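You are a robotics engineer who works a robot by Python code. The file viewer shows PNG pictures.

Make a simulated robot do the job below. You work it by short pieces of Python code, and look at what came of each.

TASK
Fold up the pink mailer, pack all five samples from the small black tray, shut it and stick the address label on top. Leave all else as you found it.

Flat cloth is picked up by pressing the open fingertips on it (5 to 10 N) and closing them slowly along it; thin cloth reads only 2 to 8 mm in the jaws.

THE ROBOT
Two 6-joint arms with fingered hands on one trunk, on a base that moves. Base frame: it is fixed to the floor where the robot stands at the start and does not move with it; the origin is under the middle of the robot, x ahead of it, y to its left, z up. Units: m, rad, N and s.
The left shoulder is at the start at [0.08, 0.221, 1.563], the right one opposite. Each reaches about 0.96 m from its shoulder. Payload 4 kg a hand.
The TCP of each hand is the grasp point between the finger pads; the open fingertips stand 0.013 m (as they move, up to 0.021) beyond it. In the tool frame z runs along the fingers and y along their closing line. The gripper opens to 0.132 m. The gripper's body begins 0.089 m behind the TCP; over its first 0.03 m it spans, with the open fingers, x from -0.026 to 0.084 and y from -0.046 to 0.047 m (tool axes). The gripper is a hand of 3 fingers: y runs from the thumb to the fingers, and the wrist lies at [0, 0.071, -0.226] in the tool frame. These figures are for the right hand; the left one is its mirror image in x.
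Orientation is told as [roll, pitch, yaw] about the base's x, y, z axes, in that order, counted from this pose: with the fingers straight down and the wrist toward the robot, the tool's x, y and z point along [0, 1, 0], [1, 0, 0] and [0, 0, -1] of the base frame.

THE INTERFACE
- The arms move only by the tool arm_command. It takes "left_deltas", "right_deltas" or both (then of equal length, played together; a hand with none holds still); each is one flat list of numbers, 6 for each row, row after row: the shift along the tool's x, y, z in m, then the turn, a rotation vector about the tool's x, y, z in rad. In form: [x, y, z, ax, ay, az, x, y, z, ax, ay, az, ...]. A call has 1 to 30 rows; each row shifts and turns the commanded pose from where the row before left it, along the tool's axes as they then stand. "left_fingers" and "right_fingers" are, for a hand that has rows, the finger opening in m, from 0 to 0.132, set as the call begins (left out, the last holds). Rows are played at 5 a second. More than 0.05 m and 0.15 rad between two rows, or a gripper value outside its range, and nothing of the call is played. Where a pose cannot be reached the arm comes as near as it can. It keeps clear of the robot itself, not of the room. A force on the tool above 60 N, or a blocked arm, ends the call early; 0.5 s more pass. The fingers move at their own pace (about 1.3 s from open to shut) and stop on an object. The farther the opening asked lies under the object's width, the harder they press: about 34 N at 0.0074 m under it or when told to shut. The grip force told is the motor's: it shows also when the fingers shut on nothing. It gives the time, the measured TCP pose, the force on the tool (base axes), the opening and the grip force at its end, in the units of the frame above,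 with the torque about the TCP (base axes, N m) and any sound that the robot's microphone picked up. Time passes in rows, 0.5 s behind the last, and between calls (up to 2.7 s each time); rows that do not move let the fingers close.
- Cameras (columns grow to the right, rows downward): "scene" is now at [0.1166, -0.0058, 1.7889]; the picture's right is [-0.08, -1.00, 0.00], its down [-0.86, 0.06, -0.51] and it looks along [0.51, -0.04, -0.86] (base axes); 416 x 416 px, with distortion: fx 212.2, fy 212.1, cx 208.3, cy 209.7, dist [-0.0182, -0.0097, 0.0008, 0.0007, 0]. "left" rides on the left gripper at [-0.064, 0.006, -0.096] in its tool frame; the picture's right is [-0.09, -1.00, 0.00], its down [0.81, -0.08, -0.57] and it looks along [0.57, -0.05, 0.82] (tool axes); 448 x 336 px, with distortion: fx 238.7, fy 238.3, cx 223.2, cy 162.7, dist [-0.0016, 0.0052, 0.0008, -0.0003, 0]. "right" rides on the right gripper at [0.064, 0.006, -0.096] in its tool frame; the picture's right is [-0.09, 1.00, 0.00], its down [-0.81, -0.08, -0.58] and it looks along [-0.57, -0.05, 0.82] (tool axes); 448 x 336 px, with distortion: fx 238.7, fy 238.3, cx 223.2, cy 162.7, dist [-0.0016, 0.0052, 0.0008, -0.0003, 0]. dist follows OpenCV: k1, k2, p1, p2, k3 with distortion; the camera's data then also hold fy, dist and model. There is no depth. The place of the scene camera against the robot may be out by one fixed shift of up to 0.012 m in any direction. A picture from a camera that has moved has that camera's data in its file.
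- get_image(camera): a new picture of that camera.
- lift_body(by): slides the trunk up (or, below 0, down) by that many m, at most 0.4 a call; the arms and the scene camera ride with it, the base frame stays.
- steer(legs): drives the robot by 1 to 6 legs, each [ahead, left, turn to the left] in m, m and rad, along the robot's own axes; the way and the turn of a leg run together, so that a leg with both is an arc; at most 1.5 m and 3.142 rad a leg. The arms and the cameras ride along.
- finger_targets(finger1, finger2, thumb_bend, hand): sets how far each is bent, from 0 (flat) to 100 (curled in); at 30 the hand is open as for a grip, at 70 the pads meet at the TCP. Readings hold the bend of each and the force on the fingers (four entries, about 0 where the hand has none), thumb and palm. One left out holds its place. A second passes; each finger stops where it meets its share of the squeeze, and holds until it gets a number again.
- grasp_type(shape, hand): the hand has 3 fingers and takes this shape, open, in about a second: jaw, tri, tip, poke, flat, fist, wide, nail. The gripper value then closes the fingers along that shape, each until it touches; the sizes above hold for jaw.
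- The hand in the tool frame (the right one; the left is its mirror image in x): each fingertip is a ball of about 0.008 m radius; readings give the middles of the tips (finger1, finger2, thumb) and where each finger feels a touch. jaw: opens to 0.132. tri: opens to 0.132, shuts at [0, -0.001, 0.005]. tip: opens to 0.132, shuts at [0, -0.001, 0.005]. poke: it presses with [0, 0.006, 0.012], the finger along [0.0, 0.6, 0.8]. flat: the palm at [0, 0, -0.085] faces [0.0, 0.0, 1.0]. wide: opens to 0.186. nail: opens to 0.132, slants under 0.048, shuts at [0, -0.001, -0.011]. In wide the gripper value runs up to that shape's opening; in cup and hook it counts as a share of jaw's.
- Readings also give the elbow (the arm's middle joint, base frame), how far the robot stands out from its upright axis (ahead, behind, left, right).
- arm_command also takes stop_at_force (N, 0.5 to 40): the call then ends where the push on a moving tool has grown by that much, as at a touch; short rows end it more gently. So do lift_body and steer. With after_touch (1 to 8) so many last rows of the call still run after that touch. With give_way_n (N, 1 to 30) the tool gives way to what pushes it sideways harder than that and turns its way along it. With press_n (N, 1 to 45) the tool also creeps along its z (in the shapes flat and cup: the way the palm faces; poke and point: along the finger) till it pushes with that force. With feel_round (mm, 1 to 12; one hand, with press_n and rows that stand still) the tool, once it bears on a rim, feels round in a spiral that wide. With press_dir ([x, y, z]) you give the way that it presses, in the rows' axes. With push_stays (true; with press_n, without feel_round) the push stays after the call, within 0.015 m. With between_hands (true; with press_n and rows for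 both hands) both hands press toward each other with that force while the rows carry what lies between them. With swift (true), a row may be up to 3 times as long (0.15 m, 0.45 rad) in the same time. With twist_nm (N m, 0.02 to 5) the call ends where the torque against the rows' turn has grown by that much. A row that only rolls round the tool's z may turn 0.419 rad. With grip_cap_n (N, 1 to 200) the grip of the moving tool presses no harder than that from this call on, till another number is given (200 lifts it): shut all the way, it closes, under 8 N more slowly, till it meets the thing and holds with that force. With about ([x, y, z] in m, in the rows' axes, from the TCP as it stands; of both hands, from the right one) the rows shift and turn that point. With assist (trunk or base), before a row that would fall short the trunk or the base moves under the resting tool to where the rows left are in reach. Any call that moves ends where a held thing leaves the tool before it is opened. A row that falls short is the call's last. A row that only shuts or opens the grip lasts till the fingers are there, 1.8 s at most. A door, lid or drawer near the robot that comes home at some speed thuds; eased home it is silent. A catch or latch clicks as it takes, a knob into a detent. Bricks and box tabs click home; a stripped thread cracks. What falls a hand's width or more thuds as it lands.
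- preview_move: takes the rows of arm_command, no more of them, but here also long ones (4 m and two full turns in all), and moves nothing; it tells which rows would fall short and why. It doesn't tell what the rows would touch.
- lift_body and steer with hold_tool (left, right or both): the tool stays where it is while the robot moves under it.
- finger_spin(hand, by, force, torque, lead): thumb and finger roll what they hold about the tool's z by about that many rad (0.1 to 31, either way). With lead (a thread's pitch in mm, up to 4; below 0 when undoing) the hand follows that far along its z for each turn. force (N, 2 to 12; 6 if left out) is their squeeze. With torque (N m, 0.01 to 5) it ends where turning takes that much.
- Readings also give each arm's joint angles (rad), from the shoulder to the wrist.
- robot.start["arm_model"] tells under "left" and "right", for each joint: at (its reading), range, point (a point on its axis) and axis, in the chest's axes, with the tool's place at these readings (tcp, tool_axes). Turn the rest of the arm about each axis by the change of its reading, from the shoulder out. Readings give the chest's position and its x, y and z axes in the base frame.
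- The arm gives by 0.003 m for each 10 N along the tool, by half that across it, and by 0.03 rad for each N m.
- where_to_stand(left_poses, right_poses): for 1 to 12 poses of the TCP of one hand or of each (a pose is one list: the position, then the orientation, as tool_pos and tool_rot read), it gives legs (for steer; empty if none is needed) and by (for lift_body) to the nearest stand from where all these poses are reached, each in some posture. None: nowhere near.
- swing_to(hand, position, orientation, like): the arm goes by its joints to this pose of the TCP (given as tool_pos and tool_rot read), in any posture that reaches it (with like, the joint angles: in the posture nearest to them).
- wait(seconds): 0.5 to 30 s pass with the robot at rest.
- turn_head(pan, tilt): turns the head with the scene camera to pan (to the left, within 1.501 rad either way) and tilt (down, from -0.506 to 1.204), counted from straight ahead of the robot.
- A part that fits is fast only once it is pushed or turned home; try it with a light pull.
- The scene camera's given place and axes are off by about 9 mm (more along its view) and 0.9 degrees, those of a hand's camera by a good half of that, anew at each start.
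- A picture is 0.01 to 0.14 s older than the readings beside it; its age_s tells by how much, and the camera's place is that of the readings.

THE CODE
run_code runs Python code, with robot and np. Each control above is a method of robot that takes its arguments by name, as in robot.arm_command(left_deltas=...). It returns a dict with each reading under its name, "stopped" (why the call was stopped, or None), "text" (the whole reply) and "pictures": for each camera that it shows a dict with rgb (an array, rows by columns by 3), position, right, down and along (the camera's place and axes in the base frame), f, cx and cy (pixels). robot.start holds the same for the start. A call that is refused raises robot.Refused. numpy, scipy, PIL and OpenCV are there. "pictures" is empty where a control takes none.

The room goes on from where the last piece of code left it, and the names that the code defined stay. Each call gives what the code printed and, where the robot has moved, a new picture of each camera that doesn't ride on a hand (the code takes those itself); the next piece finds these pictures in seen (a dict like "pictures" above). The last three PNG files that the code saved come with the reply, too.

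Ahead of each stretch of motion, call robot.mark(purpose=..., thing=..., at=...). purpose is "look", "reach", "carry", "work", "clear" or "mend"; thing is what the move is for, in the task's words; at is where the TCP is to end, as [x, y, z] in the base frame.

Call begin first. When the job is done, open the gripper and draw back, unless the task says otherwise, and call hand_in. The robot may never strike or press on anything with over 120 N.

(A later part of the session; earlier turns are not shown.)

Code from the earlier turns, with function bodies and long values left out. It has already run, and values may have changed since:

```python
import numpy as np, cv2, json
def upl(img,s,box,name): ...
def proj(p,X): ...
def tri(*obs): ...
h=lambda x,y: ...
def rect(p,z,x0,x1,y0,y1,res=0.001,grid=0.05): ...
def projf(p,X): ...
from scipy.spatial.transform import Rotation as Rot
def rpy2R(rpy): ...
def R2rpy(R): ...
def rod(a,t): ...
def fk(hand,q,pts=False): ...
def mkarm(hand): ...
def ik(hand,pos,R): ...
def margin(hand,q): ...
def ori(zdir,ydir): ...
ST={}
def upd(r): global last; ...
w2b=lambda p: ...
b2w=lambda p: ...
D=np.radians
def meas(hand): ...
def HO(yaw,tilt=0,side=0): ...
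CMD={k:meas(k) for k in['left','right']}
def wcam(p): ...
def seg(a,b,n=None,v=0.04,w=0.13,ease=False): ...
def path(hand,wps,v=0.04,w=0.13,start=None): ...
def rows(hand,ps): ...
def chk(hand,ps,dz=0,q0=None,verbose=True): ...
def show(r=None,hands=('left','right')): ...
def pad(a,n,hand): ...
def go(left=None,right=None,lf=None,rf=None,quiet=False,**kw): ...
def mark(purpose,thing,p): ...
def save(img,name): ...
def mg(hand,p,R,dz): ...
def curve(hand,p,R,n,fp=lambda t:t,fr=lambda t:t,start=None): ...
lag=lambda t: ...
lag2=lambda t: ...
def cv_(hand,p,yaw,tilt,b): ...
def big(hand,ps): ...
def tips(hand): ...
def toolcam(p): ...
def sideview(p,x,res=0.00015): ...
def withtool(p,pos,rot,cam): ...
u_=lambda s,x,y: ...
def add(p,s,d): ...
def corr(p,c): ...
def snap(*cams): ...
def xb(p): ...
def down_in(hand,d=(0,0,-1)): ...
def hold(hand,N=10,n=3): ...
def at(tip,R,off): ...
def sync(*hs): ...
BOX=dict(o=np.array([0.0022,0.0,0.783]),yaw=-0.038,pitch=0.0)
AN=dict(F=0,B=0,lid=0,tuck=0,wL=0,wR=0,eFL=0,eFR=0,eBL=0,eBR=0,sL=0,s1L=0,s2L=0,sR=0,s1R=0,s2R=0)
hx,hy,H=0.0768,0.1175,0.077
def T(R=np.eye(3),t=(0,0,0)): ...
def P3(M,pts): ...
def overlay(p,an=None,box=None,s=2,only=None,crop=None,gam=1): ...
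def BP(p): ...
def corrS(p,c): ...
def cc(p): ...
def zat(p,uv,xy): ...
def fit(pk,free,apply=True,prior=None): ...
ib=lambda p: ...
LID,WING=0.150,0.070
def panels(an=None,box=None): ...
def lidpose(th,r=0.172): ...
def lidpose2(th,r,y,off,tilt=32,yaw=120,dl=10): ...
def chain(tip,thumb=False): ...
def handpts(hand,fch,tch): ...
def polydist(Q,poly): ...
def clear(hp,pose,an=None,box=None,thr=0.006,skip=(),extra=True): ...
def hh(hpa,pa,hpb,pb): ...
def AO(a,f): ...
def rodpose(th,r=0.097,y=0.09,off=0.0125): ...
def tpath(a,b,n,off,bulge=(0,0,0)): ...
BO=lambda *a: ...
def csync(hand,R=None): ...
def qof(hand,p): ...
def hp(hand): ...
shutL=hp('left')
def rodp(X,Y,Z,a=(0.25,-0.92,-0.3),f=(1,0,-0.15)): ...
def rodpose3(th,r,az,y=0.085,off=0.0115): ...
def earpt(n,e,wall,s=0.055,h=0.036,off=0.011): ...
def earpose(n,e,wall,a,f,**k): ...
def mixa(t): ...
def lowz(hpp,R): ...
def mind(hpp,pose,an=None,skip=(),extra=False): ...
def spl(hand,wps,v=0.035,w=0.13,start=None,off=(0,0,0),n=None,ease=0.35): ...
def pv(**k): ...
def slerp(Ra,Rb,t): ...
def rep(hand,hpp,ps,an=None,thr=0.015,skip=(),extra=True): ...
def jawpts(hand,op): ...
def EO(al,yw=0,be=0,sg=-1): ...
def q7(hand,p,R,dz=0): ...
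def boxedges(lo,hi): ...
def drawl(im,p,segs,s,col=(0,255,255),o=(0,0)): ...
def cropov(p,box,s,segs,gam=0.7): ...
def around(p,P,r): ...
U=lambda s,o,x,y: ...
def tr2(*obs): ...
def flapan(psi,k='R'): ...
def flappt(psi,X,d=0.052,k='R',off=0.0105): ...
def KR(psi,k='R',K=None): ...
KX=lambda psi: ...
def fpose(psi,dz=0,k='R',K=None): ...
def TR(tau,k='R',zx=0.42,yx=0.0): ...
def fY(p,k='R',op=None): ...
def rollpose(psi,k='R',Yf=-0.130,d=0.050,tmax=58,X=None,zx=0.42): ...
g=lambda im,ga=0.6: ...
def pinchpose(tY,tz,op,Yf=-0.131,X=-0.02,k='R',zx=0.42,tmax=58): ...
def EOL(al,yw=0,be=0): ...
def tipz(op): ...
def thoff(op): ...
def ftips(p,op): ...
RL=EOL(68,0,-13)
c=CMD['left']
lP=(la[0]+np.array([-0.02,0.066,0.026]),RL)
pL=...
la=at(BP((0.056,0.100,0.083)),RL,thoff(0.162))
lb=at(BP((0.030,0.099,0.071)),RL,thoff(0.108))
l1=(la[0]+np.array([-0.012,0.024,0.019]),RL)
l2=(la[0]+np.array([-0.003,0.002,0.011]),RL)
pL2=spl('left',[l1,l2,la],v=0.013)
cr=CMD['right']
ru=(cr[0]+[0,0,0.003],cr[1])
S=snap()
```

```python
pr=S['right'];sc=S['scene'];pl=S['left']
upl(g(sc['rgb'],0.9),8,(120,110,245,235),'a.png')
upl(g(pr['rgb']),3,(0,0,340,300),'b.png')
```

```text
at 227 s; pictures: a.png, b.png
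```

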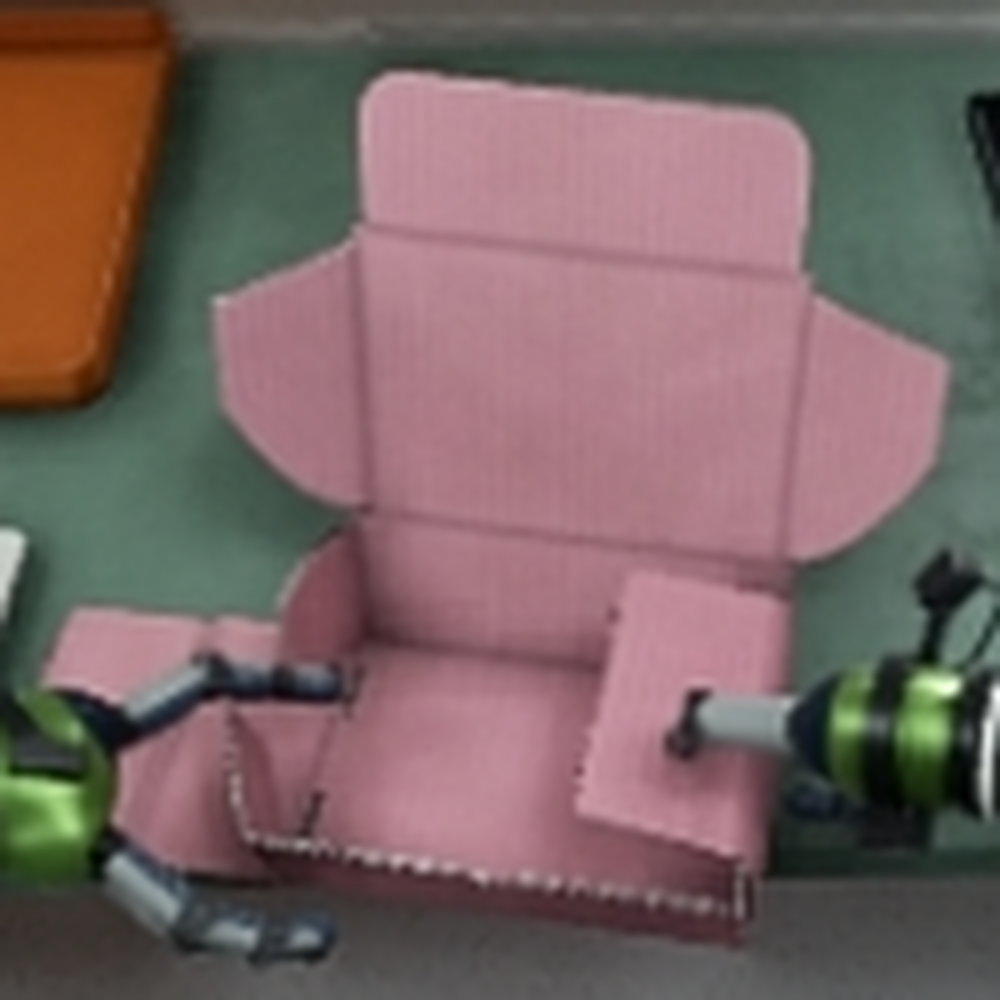

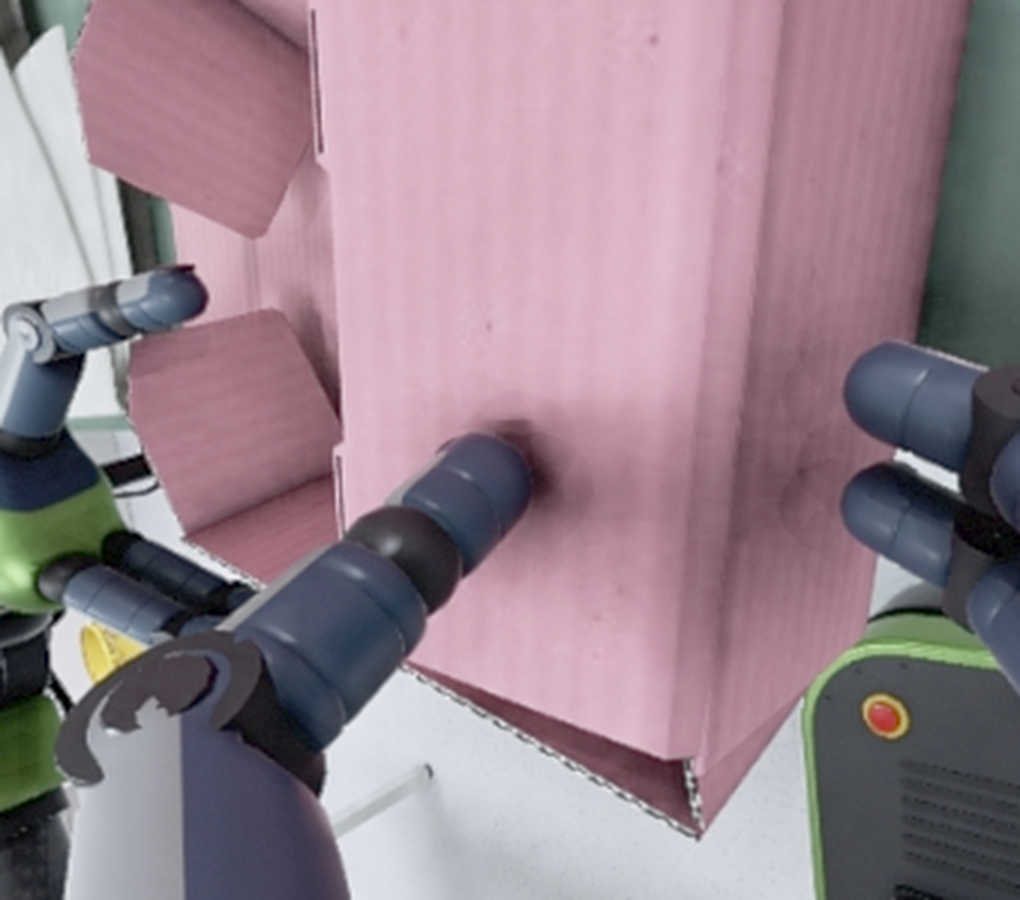

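```python
AN.update(F=74,B=71.5,lid=-3,eFL=72,eBL=75,sR=94,s1R=10,s2R=68,eFR=105);BOX['yaw']=D(-10);BOX['o'][:2]=[-0.148,-0.005]
o=(120,110)
fit([(sc,8,'base',(hx,hy),(360,640),o),(sc,8,'B',(H,0.116),(360,512),o),(sc,8,'B',(H,-0.116),(795,562),o),(sc,8,'F',(H,-0.116),(248,840),o),(sc,8,'F',(H,0.116),(745,912),o),
     (sc,8,'base',(-hx,-hy),(742,945),o),(sc,8,'s2L',(0.078,-0.0715),(75,608),o),(sc,8,'lid',(LID,0.1065),(358,226),o),(sc,8,'lid',(LID,-0.1065),(808,275),o),
     (sc,8,'s2R',(0.076,-0.0715,-0.002),(578,812),o),(sc,8,'s2R',(0.076,0.0715,-0.002),(630,572),o),
     (pr,3,'F',(H,0.116,-0.001),(700,837)),(pr,3,'s2R',(0,-0.0715,-0.002),(670,757)),(pr,3,'sR',(0.078,-0.0775,-0.002),(705,772)),(pr,3,'F',(H,-0.116),(186,540)),(pr,3,'s2R',(0.076,-0.0715,-0.002),(400,662)),
     (pr,3,'eFL',(0.073,0.060),(132,342)),(pr,3,'eFL',(0.073,0.006),(277,310)),(pr,3,'eBL',(0.073,-0.060),(90,162)),(pr,3,'eBL',(0.073,-0.006),(256,238)),
     (pl,2,'eFL',(0.073,0.060),(808,390)),(pl,2,'eFL',(0.05,0.072),(638,437)),(pl,2,'F',(H,-0.116),(383,420))],['ox','oy','yaw','F','B','lid','eFL','eBL','sR','s1R','s2R'])
save(overlay(S['scene'],s=5,crop=(90,95,300,300)),'a.png')
save(overlay(S['left'],s=2,gam=0.7),'b.png')
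save(overlay(S['right'],s=2),'c.png')
for h in('left','right'):
    tp=meas(h);print([ib(tp[0]+tp[1]@np.array(t)).round(3) for t in ST[h+'_fingertips']])
print([(n,P3(*panels()[n]).round(3)) for n in('base','s2L')])
```

```text
{'ox': -147.3, 'oy': -3.4, 'yaw': -10.8, 'F': 76.3, 'B': 65.9, 'lid': 2.6, 'eFL': 66.8, 'eBL': 80.9, 'sR': 92.2, 's1R': -4.7, 's2R': 90.3} res [-0.5 -0.4 -1.2 -0.5 -0.  -0.3 -1.5  0.1 -0.5 -0.5  0.5  0.1 -1.4  0.1
 -1.2 -0.4 -0.6 -0.6  0.   1.3  0.2  0.1  1.8  0.8  0.1  3.3  0.2 -0.3
  0.4  0.6 -1.1 -9.5  0.   1.8 -1.1  0.8 -0.5 -0.1 -0.2  2.6 -1.7  0.9
  6.2 -0.3  1.8  0.5]
[array([-0.126,  0.085,  0.032]), array([-0.127,  0.075,  0.053]), array([-0.006,  0.102,  0.071])]
[array([-0.005, -0.137,  0.066]), array([-0.027, -0.136,  0.057]), array([-0.027, -0.079,  0.1  ])]
[('base', array([[-0.245, -0.104,  0.782],
       [-0.094, -0.133,  0.782],
       [-0.05 ,  0.098,  0.782],
       [-0.201,  0.126,  0.782]])), ('s2L', array([[-0.039,  0.183,  0.782],
       [-0.024,  0.259,  0.782],
       [-0.165,  0.286,  0.782],
       [-0.179,  0.21 ,  0.782]]))]
at 227 s; pictures: a.png, b.png, c.png
```

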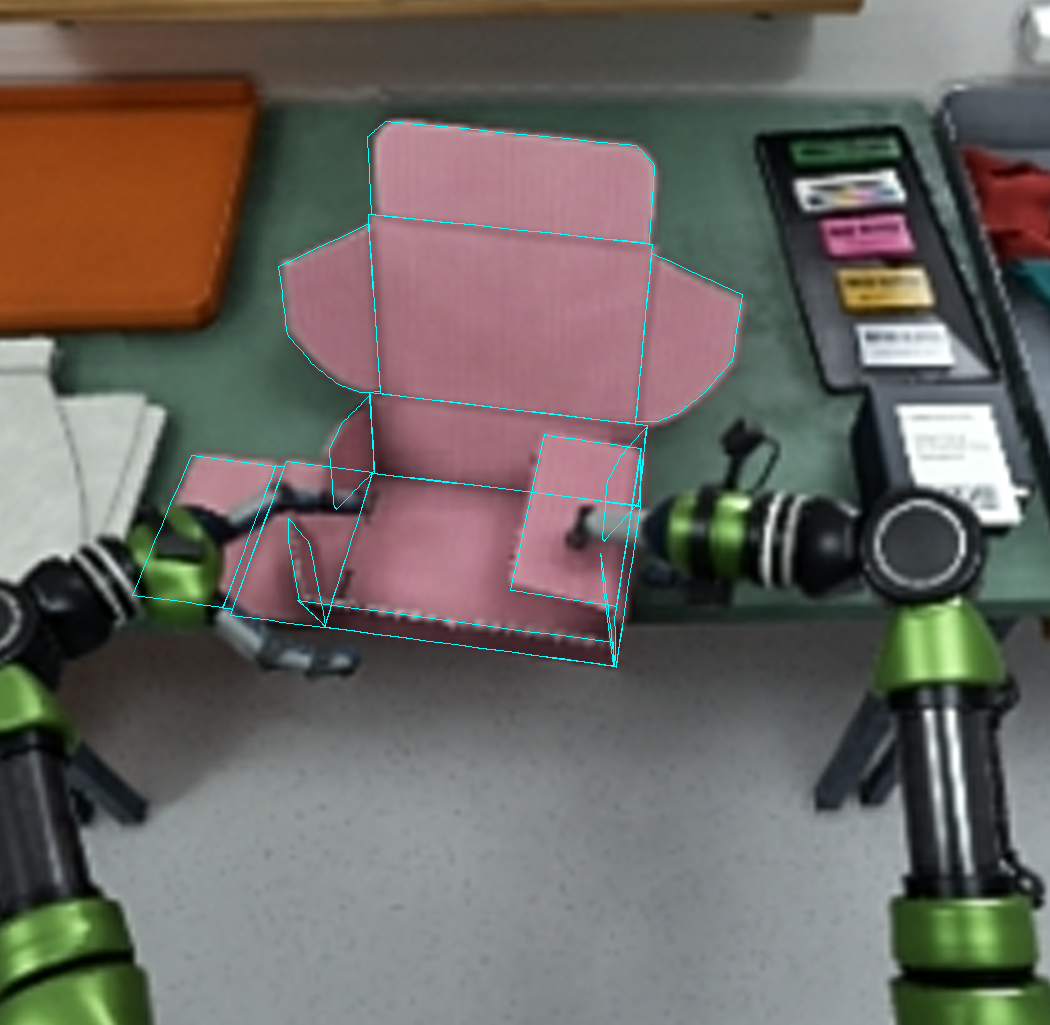

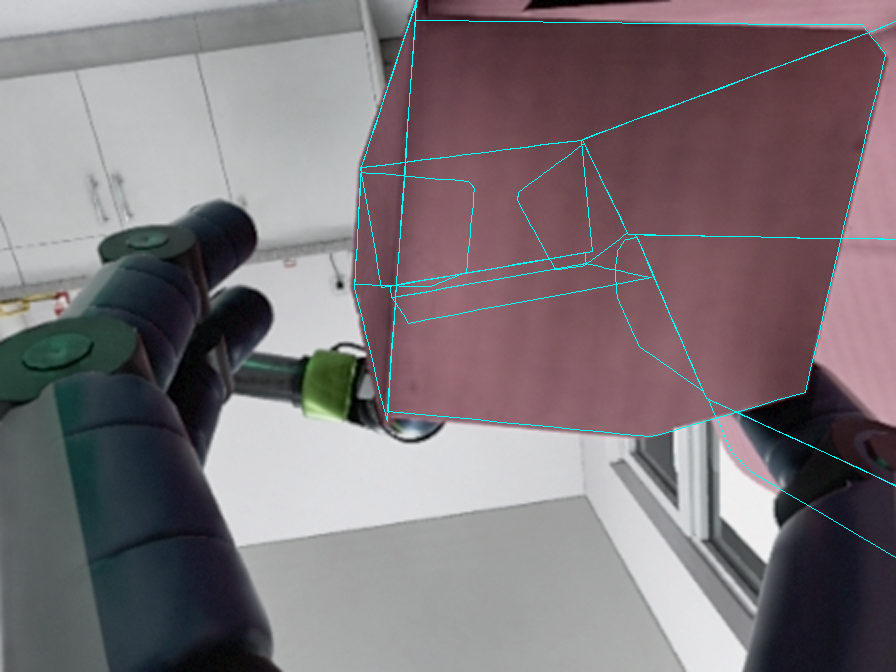

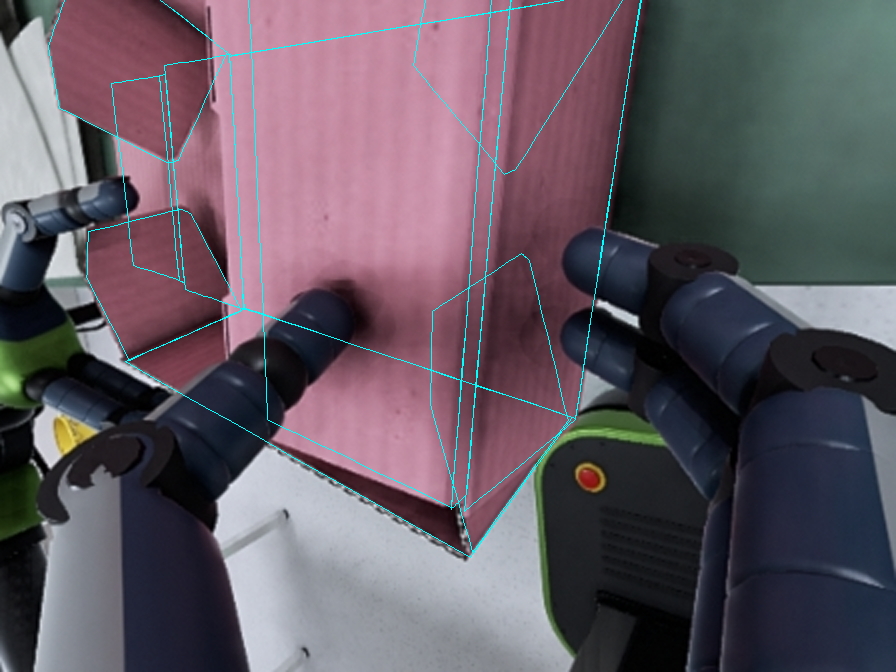

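```python
AN.update(sR=93,s1R=8,s2R=70,eFR=100,eBR=100,B=67.5,lid=1)
Bx=lambda v:rod([0,0,1],BOX['yaw'])@np.array(v,float)
def SW(az,tilt,side=0,k='R'):
    """az: where the fingers lie from the thumb (0 = outward, 90 = toward the robot); tilt: fingers lower; side: tool z leans across"""
    m=1 if k=='R' else -1
    h=np.array([-np.sin(D(az)),-m*np.cos(D(az)),0]);y=h*np.cos(D(tilt))+np.array([0,0,-np.sin(D(tilt))]);z=-h*np.sin(D(tilt))+np.array([0,0,-np.cos(D(tilt))])
    t=np.array([np.cos(D(az)),-m*np.sin(D(az)),0]);z=z*np.cos(D(side))+t*np.sin(D(side))
    return rod([0,0,1],BOX['yaw'])@ori(z,y)
csync('right');cr=CMD['right'];T0=cr[0]+cr[1]@thoff(0.052);print(ib(T0),(rod([0,0,1],-BOX['yaw'])@cr[1]).round(2))
O2=0.076;j2=jawpts('right',O2)
for az,tilt,side in((0,25,22),(20,12,18),(40,3,10),(60,5,5),(72,15,5),(72,25,5),(72,33,5),(72,40,5),(72,40,-10),(65,40,5)):
    p=at(T0,SW(az,tilt,side),thoff(O2));print(az,tilt,side,mg('right',*p,0),*ftips(p,O2),clear(j2,p,thr=0.015,skip=('s2R',)),clear(j2,p,dict(F=86),thr=0.01,skip=('s2R','sR','s1R')))
jl=jawpts('left',0.06)
for yaw,tilt in((145,0),(145,-10),(135,0),(155,0)):
    R=BO(yaw,tilt);a=at(BP((0.207,-0.03,0.250)),R,thoff(0.06));b=at(BP((0.075,-0.03,0.268)),R,thoff(0.06))
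    print(yaw,tilt,mg('left',*a,0),mg('left',*b,0),clear(jl,a,thr=0.03),clear(jl,b,dict(B=84,lid=12,tuck=3),thr=0.03))
print([ib(x).round(3) for x in P3(*panels()['tuck'])])
```

```text
[-0.026  -0.0801  0.0968] [[ 0.93  0.16  0.33]
 [-0.05 -0.83  0.56]
 [ 0.36 -0.54 -0.76]]
0 25 22  0.49( 1.8) [-0.015 -0.165  0.062] [-0.037 -0.162  0.054] [] []
20 12 18  0.38( 2.4) [-0.046 -0.169  0.081] [-0.067 -0.16   0.074] [] []
40 3 10  0.15( 2.9) [-0.076 -0.158  0.094] [-0.094 -0.143  0.09 ] [] []
60 5 5 -0.03(-3.0) [-0.099 -0.136  0.09 ] [-0.111 -0.116  0.088] ['F/f2d 11', 'eFR/f2d 13'] []
72 15 5  0.30(-2.7) [-0.107 -0.119  0.074] [-0.114 -0.096  0.072] ['F/f1d 2', 'eFR/f1d 4'] []
72 25 5  0.43(-2.5) [-0.102 -0.117  0.059] [-0.109 -0.094  0.057] ['F/f1d 0', 'eFR/f1d 2'] []
72 33 5  0.45(-2.4) [-0.096 -0.116  0.048] [-0.103 -0.092  0.046] ['F/f1d -3', 'eFR/f1d -1', 'sR/f1d 10'] ['F/f1d 6', 'eFR/f1d 7']
72 40 5  0.50(-2.1) [-0.09  -0.114  0.038] [-0.096 -0.09   0.037] ['F/f1d -7', 'eFR/f1d -4', 'sR/f1d 4'] ['F/f1d 0', 'eFR/f1d 2']
72 40 -10  0.44(-2.3) [-0.088 -0.113  0.036] [-0.098 -0.091  0.039] ['F/f1d -8', 'eFR/f1d -4', 'sR/f1d 2'] ['F/f1d -2', 'eFR/f1d 1']
65 40 5  0.46(-2.3) [-0.085 -0.121  0.038] [-0.094 -0.099  0.037] ['F/f1d -4', 'eFR/f1d -5', 'sR/f1d -0'] ['F/f1d -2', 'eFR/f1d -2']
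145 0  0.33( 2.7)  0.19( 2.8) ['tuck/f1d 15'] ['tuck/thd 2']
145 -10  0.32( 2.7)  0.08( 2.8) ['tuck/thd 18'] ['tuck/thd 2']
135 0  0.48( 2.5)  0.16( 2.7) ['tuck/f1d 6'] ['tuck/thd 2']
155 0  0.15( 2.8)  0.06( 2.9) ['tuck/thm 18'] ['tuck/thd 2']
[array([ 0.161, -0.104,  0.211]), array([ 0.182, -0.103,  0.263]), array([ 0.186, -0.089,  0.274]), array([0.186, 0.089, 0.274]), array([0.182, 0.103, 0.263]), array([0.161, 0.104, 0.211])]
at 227 s; pictures: scene
```

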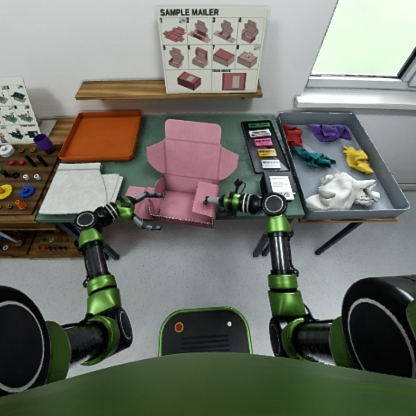

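```python
print(ST['right_bend'],ST['right_fingertips'],ST['left_bend'],ST['left_fingertips'])
def hand2(hand,yf,yt):
    zz=lambda y:np.interp(y,[0.008,0.04,0.0745,0.081,0.087,0.097,0.101],[0.005,0.0055,0.005,0.0,-0.0035,-0.009,-0.013])
    return handpts(hand,chain((yf,zz(yf))),chain((-yt,zz(yt)),True))
def ft2(p,yf):return [ib(p[0]+p[1]@np.array([x,yf,0.005])).round(3) for x in(0.012,-0.012)]
TH2=thoff(0.052);h75=hand2('right',0.0745,0.034);h50=hand2('right',0.048,0.034)
for az,tilt,side in((0,28,24),(20,25,32),(40,22,42),(55,20,50),(70,22,52),(80,24,52),(80,24,60),(80,28,48)):
    p=at(T0,SW(az,tilt,side),TH2);print(az,tilt,side,mg('right',*p,0),*ft2(p,0.0745),clear(h75,p,thr=0.015))
for az,tilt,side in((80,24,52),(80,28,48),(76,28,52),(85,28,52)):
  for yf in(0.055,0.048,0.042):
    p=at(T0,SW(az,tilt,side),TH2);print(az,tilt,side,yf,mg('right',*p,0),*ft2(p,yf),clear(hand2('right',yf,0.034),p,dict(F=88),thr=0.012))
```

```text
[55.0, 54.0, 54.0] [[0.0118, 0.0339, 0.005], [-0.0123, 0.0346, 0.0051], [0.0005, -0.0362, 0.0038]] [37.0, 38.0, 37.0] [[-0.0119, 0.0631, 0.0055], [0.0118, 0.0611, 0.0057], [0.0001, -0.0635, 0.0053]]
0 28 24  0.49( 1.8) [-0.015 -0.178  0.051] [-0.037 -0.174  0.042] ['s2R/thd -4']
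20 25 32  0.40( 2.4) [-0.051 -0.179  0.057] [-0.069 -0.167  0.046] ['s2R/thd -4']
40 22 42  0.03(-3.0) [-0.086 -0.165  0.064] [-0.096 -0.149  0.049] ['s2R/thd -4']
55 20 50  0.24(-2.8) [-0.108 -0.147  0.069] [-0.112 -0.13   0.051] ['s2R/thd -4']
70 22 52  0.39(-2.6) [-0.122 -0.122  0.065] [-0.12  -0.106  0.048] ['s2R/thd -4']
80 24 52  0.39(-2.5) [-0.126 -0.105  0.062] [-0.121 -0.089  0.044] ['s2R/thd -4']
80 24 60  0.34(-2.5) [-0.127 -0.104  0.062] [-0.121 -0.09   0.043] ['s2R/thd -4']
80 28 48  0.43(-2.4) [-0.123 -0.105  0.054] [-0.118 -0.088  0.038] ['s2R/thd -4']
80 24 52 0.055  0.39(-2.5) [-0.109 -0.102  0.069] [-0.104 -0.086  0.052] ['s2R/thd -4']
80 24 52 0.048  0.39(-2.5) [-0.102 -0.101  0.072] [-0.097 -0.085  0.055] ['F/f2d 8', 's2R/thd -4']
80 24 52 0.042  0.39(-2.5) [-0.097 -0.1    0.075] [-0.092 -0.084  0.057] ['F/f2d 3', 's2R/thd -4']
80 28 48 0.055  0.43(-2.4) [-0.106 -0.102  0.063] [-0.101 -0.085  0.047] ['F/f2d 12', 's2R/thd -4']
80 28 48 0.048  0.43(-2.4) [-0.1   -0.101  0.066] [-0.095 -0.084  0.051] ['F/f2d 6', 's2R/thd -4']
80 28 48 0.042  0.43(-2.4) [-0.095 -0.1    0.069] [-0.09  -0.083  0.053] ['F/f2d 0', 's2R/thd -4']
76 28 52 0.055  0.46(-2.5) [-0.105 -0.107  0.064] [-0.1   -0.091  0.047] ['F/f2d 11', 's2R/thd -4']
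76 28 52 0.048  0.46(-2.5) [-0.099 -0.106  0.067] [-0.094 -0.089  0.05 ] ['F/f2d 5', 's2R/thd -4']
76 28 52 0.042  0.46(-2.5) [-0.094 -0.104  0.07 ] [-0.089 -0.088  0.053] ['F/f2d -0', 'eFR/f1d 10', 'sR/f1d 10', 's2R/thd -4']
85 28 52 0.055  0.33(-2.4) [-0.108 -0.094  0.064] [-0.101 -0.079  0.047] ['F/f2d 12', 's2R/thd -4']
85 28 52 0.048  0.33(-2.4) [-0.102 -0.094  0.067] [-0.094 -0.078  0.05 ] ['F/f2d 5', 's2R/thd -4']
85 28 52 0.042  0.33(-2.4) [-0.097 -0.093  0.07 ] [-0.089 -0.078  0.053] ['F/f2d -0', 's2R/thd -4']
at 227 s; pictures: none, as the robot has not moved
```

```python
for az,tilt,side in((0,28,24),(20,30,0),(20,25,-10),(40,25,-25),(40,25,-35),(55,23,-40),(55,23,-50),(70,23,-45),(70,23,-55),(80,24,-48),(80,24,-56),(80,28,-48),(80,28,-56)):
    p=at(T0,SW(az,tilt,side),TH2);print(az,tilt,side,mg('right',*p,0),*ft2(p,0.0745),clear(h75,p,thr=0.015))
for az,tilt,side in((80,26,-54),(76,28,-54),(85,28,-54)):
  for yf in(0.055,0.048,0.042):
    p=at(T0,SW(az,tilt,side),TH2);print(az,tilt,side,yf,mg('right',*p,0),*ft2(p,yf),clear(hand2('right',yf,0.034),p,dict(F=88),thr=0.012))
```

```text
0 28 24  0.49( 1.8) [-0.015 -0.178  0.051] [-0.037 -0.174  0.042] ['s2R/thd -4']
20 30 0  0.53( 2.2) [-0.047 -0.173  0.043] [-0.069 -0.165  0.043] ['s2R/thd -4']
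20 25 -10  0.61( 2.3) [-0.048 -0.176  0.049] [-0.071 -0.17   0.053] ['s2R/thd -4']
40 25 -25  0.43( 2.6) [-0.079 -0.161  0.047] [-0.099 -0.15   0.056] ['s2R/thd -4']
40 25 -35  0.44( 2.6) [-0.08  -0.16   0.045] [-0.099 -0.152  0.057] ['s2R/thd -4']
55 23 -40  0.25( 2.7) [-0.1   -0.144  0.048] [-0.115 -0.132  0.062] ['s2R/thd -4']
55 23 -50  0.30( 2.7) [-0.1   -0.142  0.046] [-0.115 -0.133  0.063] ['s2R/thd -4']
70 23 -45  0.09( 2.9) [-0.114 -0.121  0.047] [-0.126 -0.108  0.062] ['s2R/thd -4']
70 23 -55  0.21( 2.8) [-0.114 -0.12   0.046] [-0.126 -0.109  0.064] ['F/f1d 15', 's2R/thd -4']
80 24 -48 -0.04( 3.0) [-0.119 -0.105  0.045] [-0.129 -0.09   0.061] ['s2R/thd -4']
80 24 -56  0.15( 2.9) [-0.118 -0.104  0.044] [-0.129 -0.092  0.062] ['s2R/thd -4']
80 28 -48  0.11( 2.9) [-0.115 -0.104  0.038] [-0.126 -0.09   0.054] ['s2R/thd -4']
80 28 -56  0.31( 2.7) [-0.115 -0.103  0.037] [-0.126 -0.091  0.055] ['F/f1m 15', 's2R/thd -4']
80 26 -54 0.055  0.18( 2.8) [-0.099 -0.101  0.049] [-0.11  -0.088  0.067] ['F/f1d 10', 's2R/thd -4']
80 26 -54 0.048  0.18( 2.8) [-0.093 -0.099  0.052] [-0.104 -0.087  0.07 ] ['F/f1d 4', 'eFR/f1d 11', 'sR/f1d 12', 's2R/thd -4']
80 26 -54 0.042  0.18( 2.8) [-0.088 -0.099  0.055] [-0.099 -0.086  0.072] ['F/f1d -1', 'eFR/f1d 7', 'sR/f1d 8', 's2R/thd -4']
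76 28 -54 0.055  0.31( 2.7) [-0.096 -0.105  0.047] [-0.108 -0.094  0.064] ['F/f1d 7', 'eFR/f1d 11', 'sR/f1d 12', 's2R/thd -4']
76 28 -54 0.048  0.31( 2.7) [-0.09  -0.104  0.05 ] [-0.102 -0.092  0.067] ['F/f1d 1', 'eFR/f1d 6', 'sR/f1d 7', 's2R/thd -4']
76 28 -54 0.042  0.31( 2.7) [-0.085 -0.102  0.053] [-0.097 -0.091  0.07 ] ['F/f1d -4', 'eFR/f1d 2', 'sR/f1d 3', 's2R/thd -4']
85 28 -54 0.055  0.17( 2.8) [-0.099 -0.094  0.047] [-0.11  -0.081  0.064] ['F/f1d 10', 's2R/thd -4']
85 28 -54 0.048  0.17( 2.8) [-0.093 -0.093  0.05 ] [-0.103 -0.08   0.067] ['F/f1d 4', 's2R/thd -4']
85 28 -54 0.042  0.17( 2.8) [-0.088 -0.093  0.053] [-0.098 -0.08   0.07 ] ['F/f1d -1', 'eFR/f1m 11', 'sR/f1m 12', 's2R/thd -4']
at 227 s; pictures: none, as the robot has not moved
```

```python
RK=BO(140,0);TL=thoff(0.11);jl=jawpts('left',0.11)
ka=at(BP((0.206,-0.03,0.252)),RK,TL)
c=CMD['left']
w1=(c[0]+[-0.004,0.008,0.07],slerp(c[1],RK,0.1))
w2=at(BP((0.07,0.03,0.29)),slerp(c[1],RK,0.65),TL)
w3=at(BP((0.185,-0.025,0.312)),slerp(c[1],RK,0.97),TL)
w4=at(BP((0.210,-0.03,0.285)),RK,TL)
pL=spl('left',[w1,w2,w3,w4,ka],v=0.035,w=0.12,off=TL)
print(len(pL));rep('left',jl,pL,thr=0.02);print(pv(left=pL))
rS=at(T0,SW(78,28,-54),TH2)
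pR=spl('right',[at(T0,SW(*a),TH2) for a in((20,27,-3),(40,25,-29),(58,23,-47))]+[rS],off=TH2,n=len(pL))
rep('right',h75,pR,thr=0.012,skip=('s2R',));print(pv(right=pR))
print([hh(jl,a,h75,b) for a,b in zip(pL[::3],pR[::3])], max(Rot.from_matrix(a[1].T@b[1]).magnitude() for a,b in zip(pR,pR[1:])))
```

```text
17
14 [0.158 0.011 0.3  ] ['tuck/thd 20']
15 [0.162 0.01  0.279] ['tuck/thd 13']
16 [0.158 0.01  0.257] ['tuck/thm 10']
left n 17 min margin -0.09 at 6 max step 0.14 q end [-0.24  0.89  0.    1.27  0.42 -1.58  2.6 ]
{'left': 'left hand would fall short: row 5, 6, 7, 8 (row 5: joint 6 at its end (1 is at the shoulder); short by 0.019 m and 0.07 rad; another posture of the arm reaches the last pose; with assist the robot looks for a place from which the rows are in reach)\nleft fingertips at the last pose, as now bent (base frame): [[0.619, 0.189, 1.036], [0.598, 0.178, 1.035], [0.656, 0.068, 1.036]]'}
right n 17 min margin 0.26 at 12 max step 0.13 q end [-0.01 -0.24  0.    1.96  1.24 -0.69  2.71]
{'right': 'ok'}
['thd-thd 167', 'thd-thm 172', 'thd-thp 178', 'thd-thp 198', 'f2d-thp 223', 'f2d-thm 228'] 0.11266743873150263
at 227 s; pictures: scene
```

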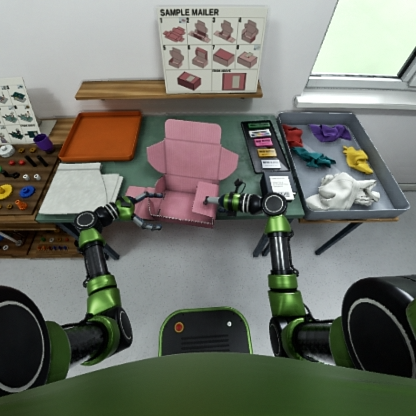

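```python
RK=BO(135,4);ka=at(BP((0.205,-0.03,0.252)),RK,TL);Z=lambda d:rod([0,0,1],D(d))
w1=(c[0]+[-0.004,0.010,0.07],Z(-8)@slerp(c[1],RK,0.1))
w2=at(BP((0.07,0.035,0.29)),Z(-16)@slerp(c[1],RK,0.62),TL)
w3=at(BP((0.185,-0.025,0.312)),slerp(c[1],RK,0.97),TL)
w4=at(BP((0.210,-0.03,0.285)),RK,TL)
pL=spl('left',[w1,w2,w3,w4,ka],v=0.035,w=0.12,off=TL)
print(len(pL));rep('left',jl,pL,thr=0.02);print(pv(left=pL))
pR=spl('right',[at(T0,SW(*a),TH2) for a in((20,27,-3),(40,25,-29),(58,23,-47))]+[rS],off=TH2,n=len(pL))
kb=at(BP((0.075,-0.03,0.268)),RK,TL);print(mg('left',*kb,0))
```

```text
18
15 [0.162 0.015 0.294] ['tuck/thd 19']
16 [0.165 0.015 0.274] ['tuck/thd 13']
17 [0.16  0.015 0.253] ['tuck/thm 7']
left n 18 min margin 0.08 at 5 max step 0.13 q end [-0.21  0.86  0.    1.29  0.52 -1.56  2.5 ]
{'left': 'ok'}
 0.17( 2.7)
at 227 s; pictures: scene
```

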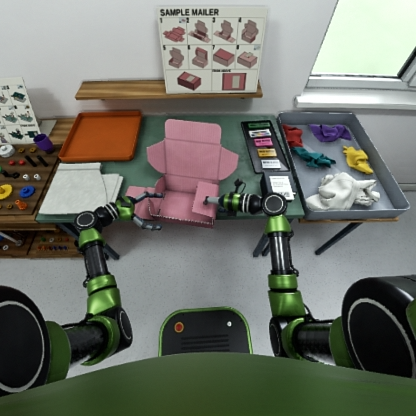

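```python
mark('mend','front wall and lid of the pink mailer',ka[0])
upd(robot.finger_targets(finger1=30,finger2=30,hand='right'));print(ST['right_fingertips'],ST['right_finger forces'])
go(left=pL,right=pR)
print(ST['right_fingertips'])
S=snap()
save(overlay(S['scene'],s=5,crop=(90,65,300,270)),'a.png')
save(overlay(S['left'],s=2,gam=0.7),'b.png')
save(overlay(S['right'],s=2),'c.png')
```

```text
[[0.0118, 0.073, 0.0052], [-0.0122, 0.074, 0.0049], [0.0005, -0.0362, 0.0038]] [0.0, 0.0, 0.0, 0.0, 2.2, 0.0]
left W [ 0.0112 -0.018   1.0357] err [-1.7  1.2  0.4] 0.003 F [ 0.8 -0.4  0.1] open 0.1095 grip 0.1 ff [0.0, 0.0, 0.0, 0.0, 0.1, 0.0]
right W [-0.2176 -0.0827  0.8677] err [ 1.7 -0.4  1.5] 0.004 F [-0.9  0.2  1.7] open 0.095 grip 1.2 ff [0.0, 0.0, 0.0, 0.0, 2.6, 0.1]
  > left joints allow a turn about the tool's z of: [1.047, -0.524]
  > right joints allow a turn about the tool's z of: [0.0, -2.269]
t 232.8
[[0.0122, 0.0738, 0.0052], [-0.0122, 0.074, 0.0049], [0.0, -0.0353, 0.0038]]
at 233 s; pictures: scene, a.png, b.png, c.png
```

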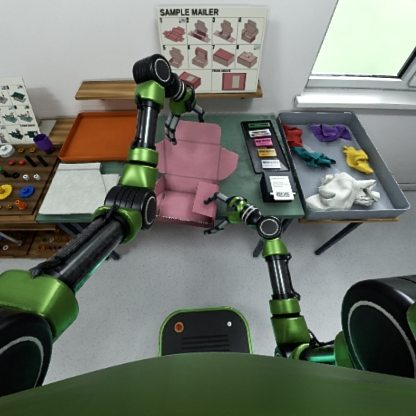

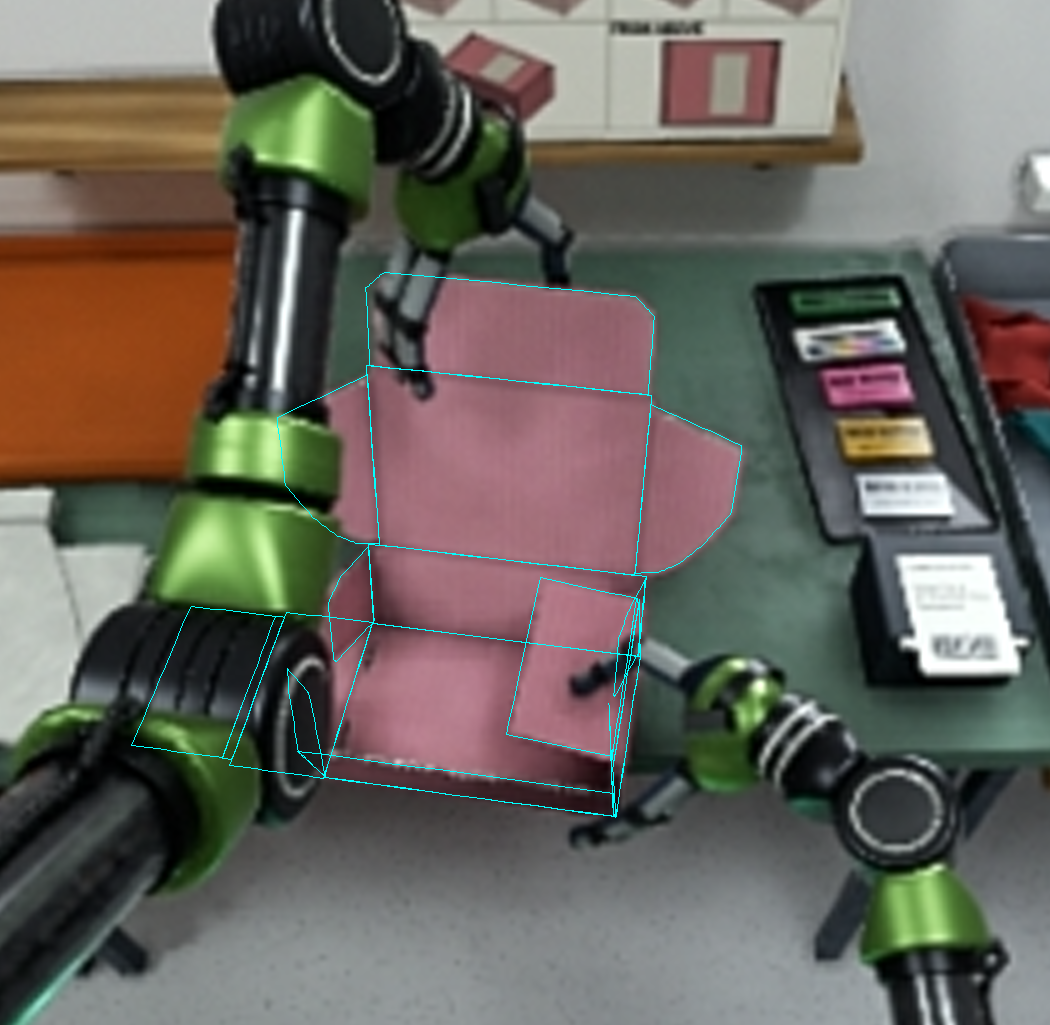

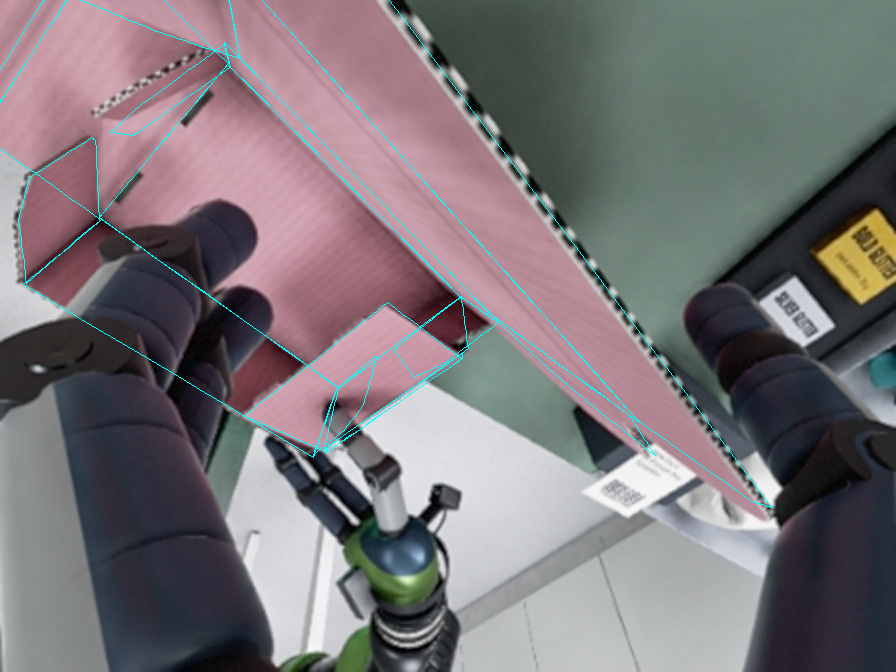

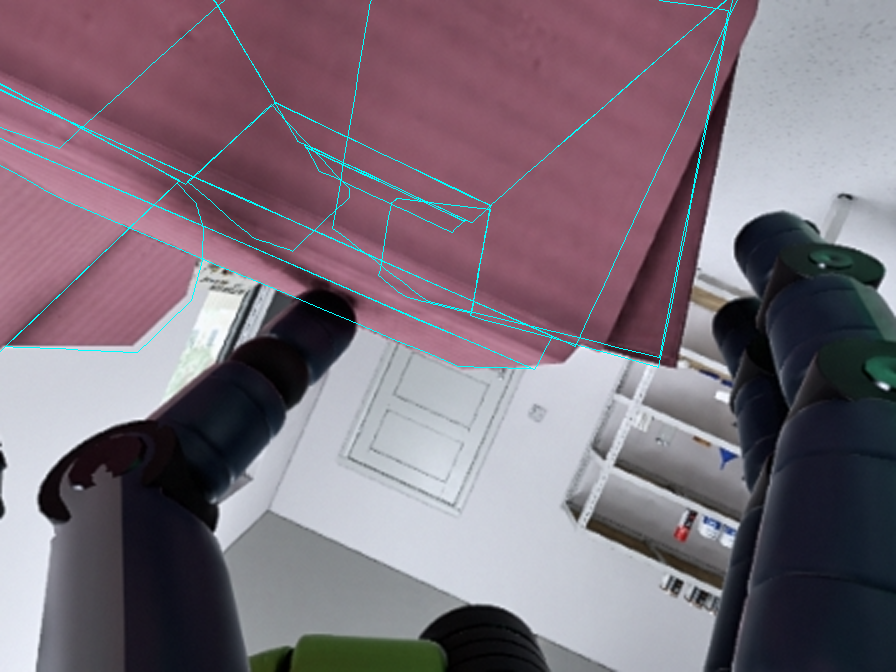

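```python
km=at(BP((0.14,-0.03,0.264)),RK,TL)
mark('work','back and front walls of the pink mailer',kb[0])
go(left=spl('left',[km,kb],v=0.018,off=TL,ease=0.6))
upd(robot.finger_targets(finger1=46,finger2=46,hand='right'));show();print(ST['right_fingertips'])
S=snap();AN.update(B=84,lid=12,tuck=3,F=87)
save(overlay(S['scene'],s=5,crop=(90,65,300,270)),'a.png')
save(overlay(S['left'],s=2,gam=0.7),'b.png')
save(overlay(S['right'],s=2),'c.png')
```

```text
left W [-0.1157  0.0055  1.053 ] err [-0.9  0.2  1.7] 0.003 F [0.7 0.3 0.6] open 0.1095 grip 0.1 ff [0.0, 0.1, 0.0, 0.0, 0.3, 0.0]
right W [-0.2179 -0.0824  0.8674] err [ 1.5 -0.2  1.2] 0.008 F [-0.2 -0.4  2.1] open 0.095 grip 1.0 ff [0.0, 0.1, 0.0, 0.0, 2.3, 0.0]
  > left joints allow a turn about the tool's z of: [0.349, -0.349]
t 235.3
left W [-0.1155  0.0056  1.053 ] err [-0.7  0.3  1.7] 0.001 F [ 1.2 -0.5 -0.3] open 0.1092 grip 0.0 ff [0.0, 0.1, 0.0, 0.0, 0.3, 0.0]
right W [-0.2188 -0.0804  0.8653] err [ 0.5  1.9 -0.9] 0.008 F [-0.7  0.3  1.5] open 0.0684 grip 2.6 ff [1.0, 0.1, 0.0, 0.1, 2.2, 0.0]
t 236.6
[[0.0116, 0.0473, 0.0051], [-0.0126, 0.0475, 0.0055], [0.0007, -0.0359, 0.0036]]
at 237 s; pictures: scene, a.png, b.png, c.png
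```

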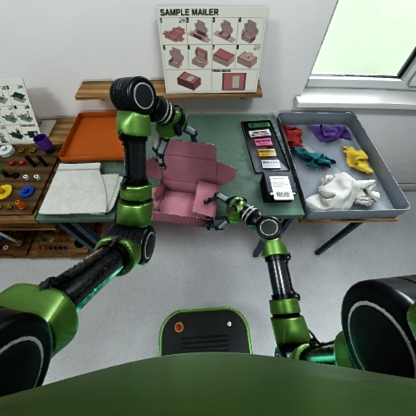

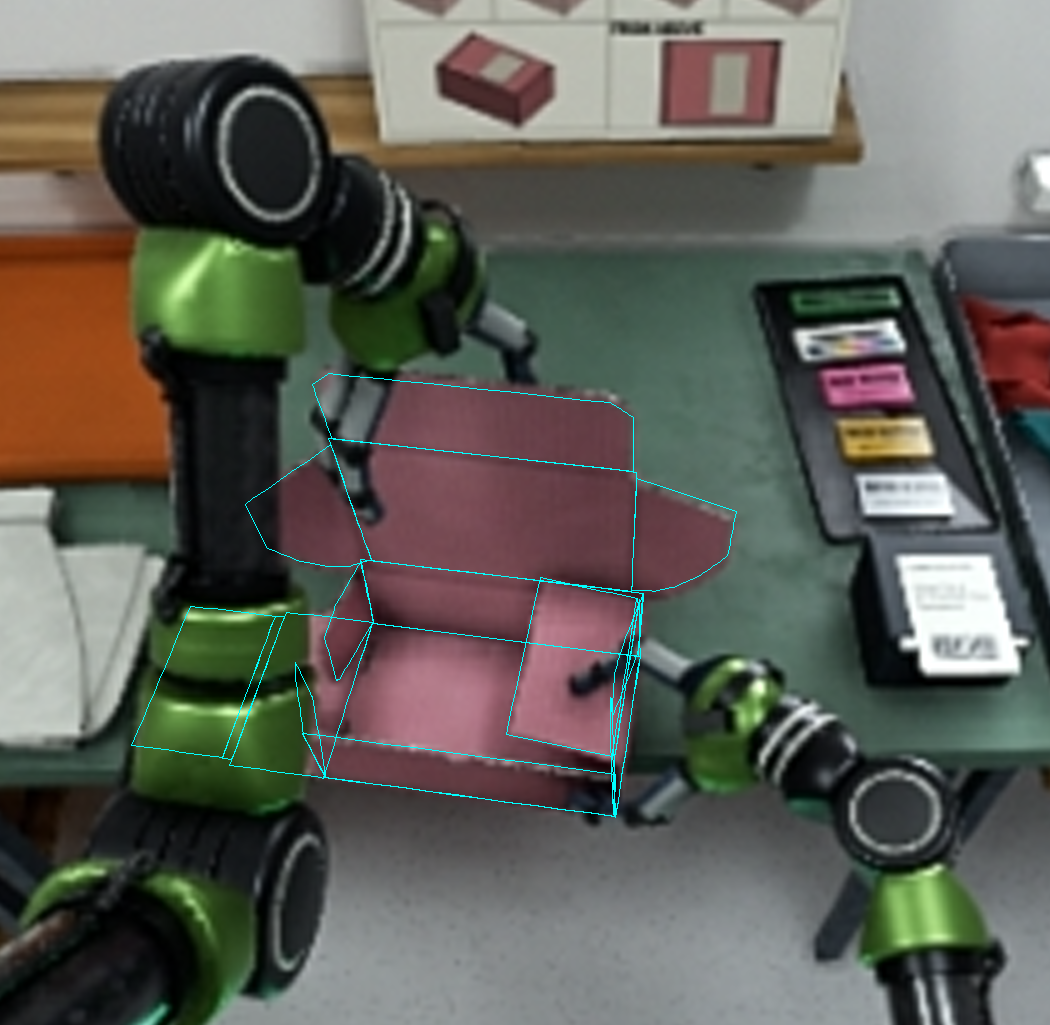

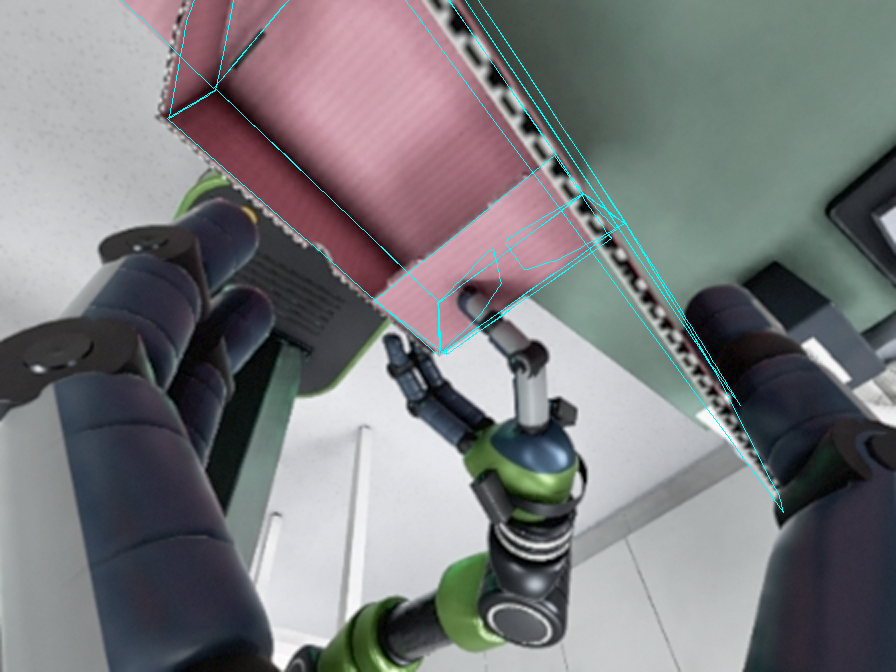

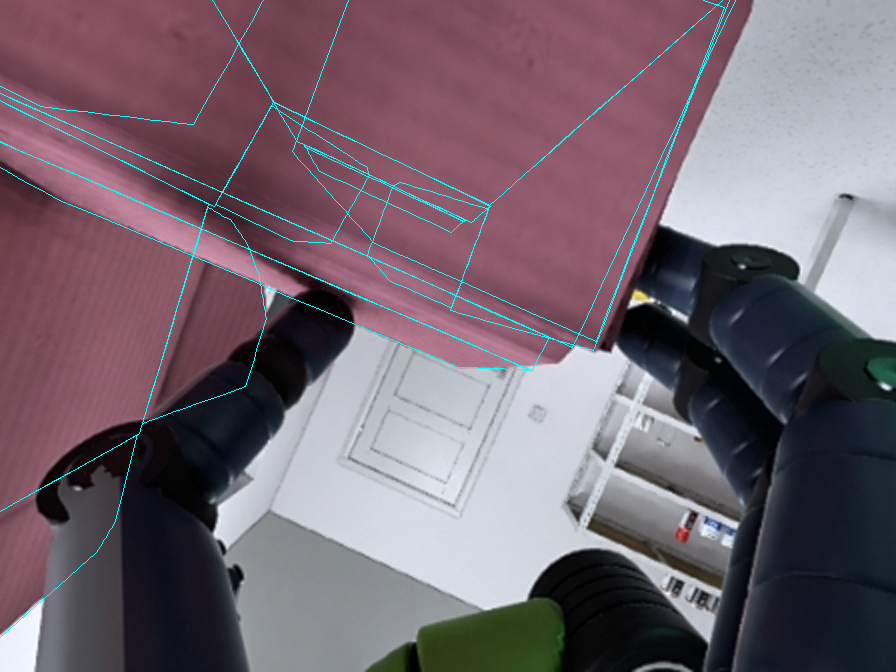

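```python
T1=BP((-0.026,-0.079,0.074));rD=at(T1,SW(78,25,-54),TH2)
print(mg('right',*rD,0),ft2(rD,0.047),ft2(CMD['right'],0.047))
mark('work','right inner wall of the pink mailer',rD[0])
go(right=path('right',[(rD[0],rD[1],6)]),stop_at_force=8)
tp=meas('right');print([ib(tp[0]+tp[1]@np.array(t)).round(3) for t in ST['right_fingertips']])
S=snap();AN.update(sR=84,s1R=55,s2R=70,eFR=88,eBR=88)
save(overlay(S['scene'],s=10,crop=(160,150,260,240)),'a.png')
save(overlay(S['left'],s=4,gam=0.7,crop=(130,40,380,230)),'b.png')
save(overlay(S['right'],s=2,gam=0.7),'c.png')
```

```text
0.27( 2.7) [array([-0.092, -0.101,  0.031]), array([-0.103, -0.089,  0.049])] [array([-0.09 , -0.101,  0.05 ]), array([-0.102, -0.089,  0.068])]
STOPPED: stopped in row 6 (right hand): the held thing left the tool; the commanded pose is now the measured one
left W [-0.1155  0.0058  1.0529] err [-0.7  0.5  1.6] 0.001 F [ 0.7 -0.5  0.2] open 0.1089 grip 0.0 ff [0.0, 0.1, 0.0, 0.0, 0.3, 0.1]
right W [-0.2184 -0.0811  0.8473] err [1.4 0.  2.3] 0.003 F [-0.1  1.   3.5] open 0.0704 grip 1.3 ff [0.0, 0.0, 0.1, 0.0, 2.6, 0.0]
  > right joints allow a turn about the tool's z of: [0.0, -2.269]
  > stopped in row 6 (right hand): the held thing left the tool; the commanded pose is now the measured one
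t 238.9
[array([-0.092, -0.1  ,  0.033]), array([-0.103, -0.088,  0.051]), array([-0.023, -0.08 ,  0.077])]
at 239 s; pictures: scene, a.png, b.png, c.png
```

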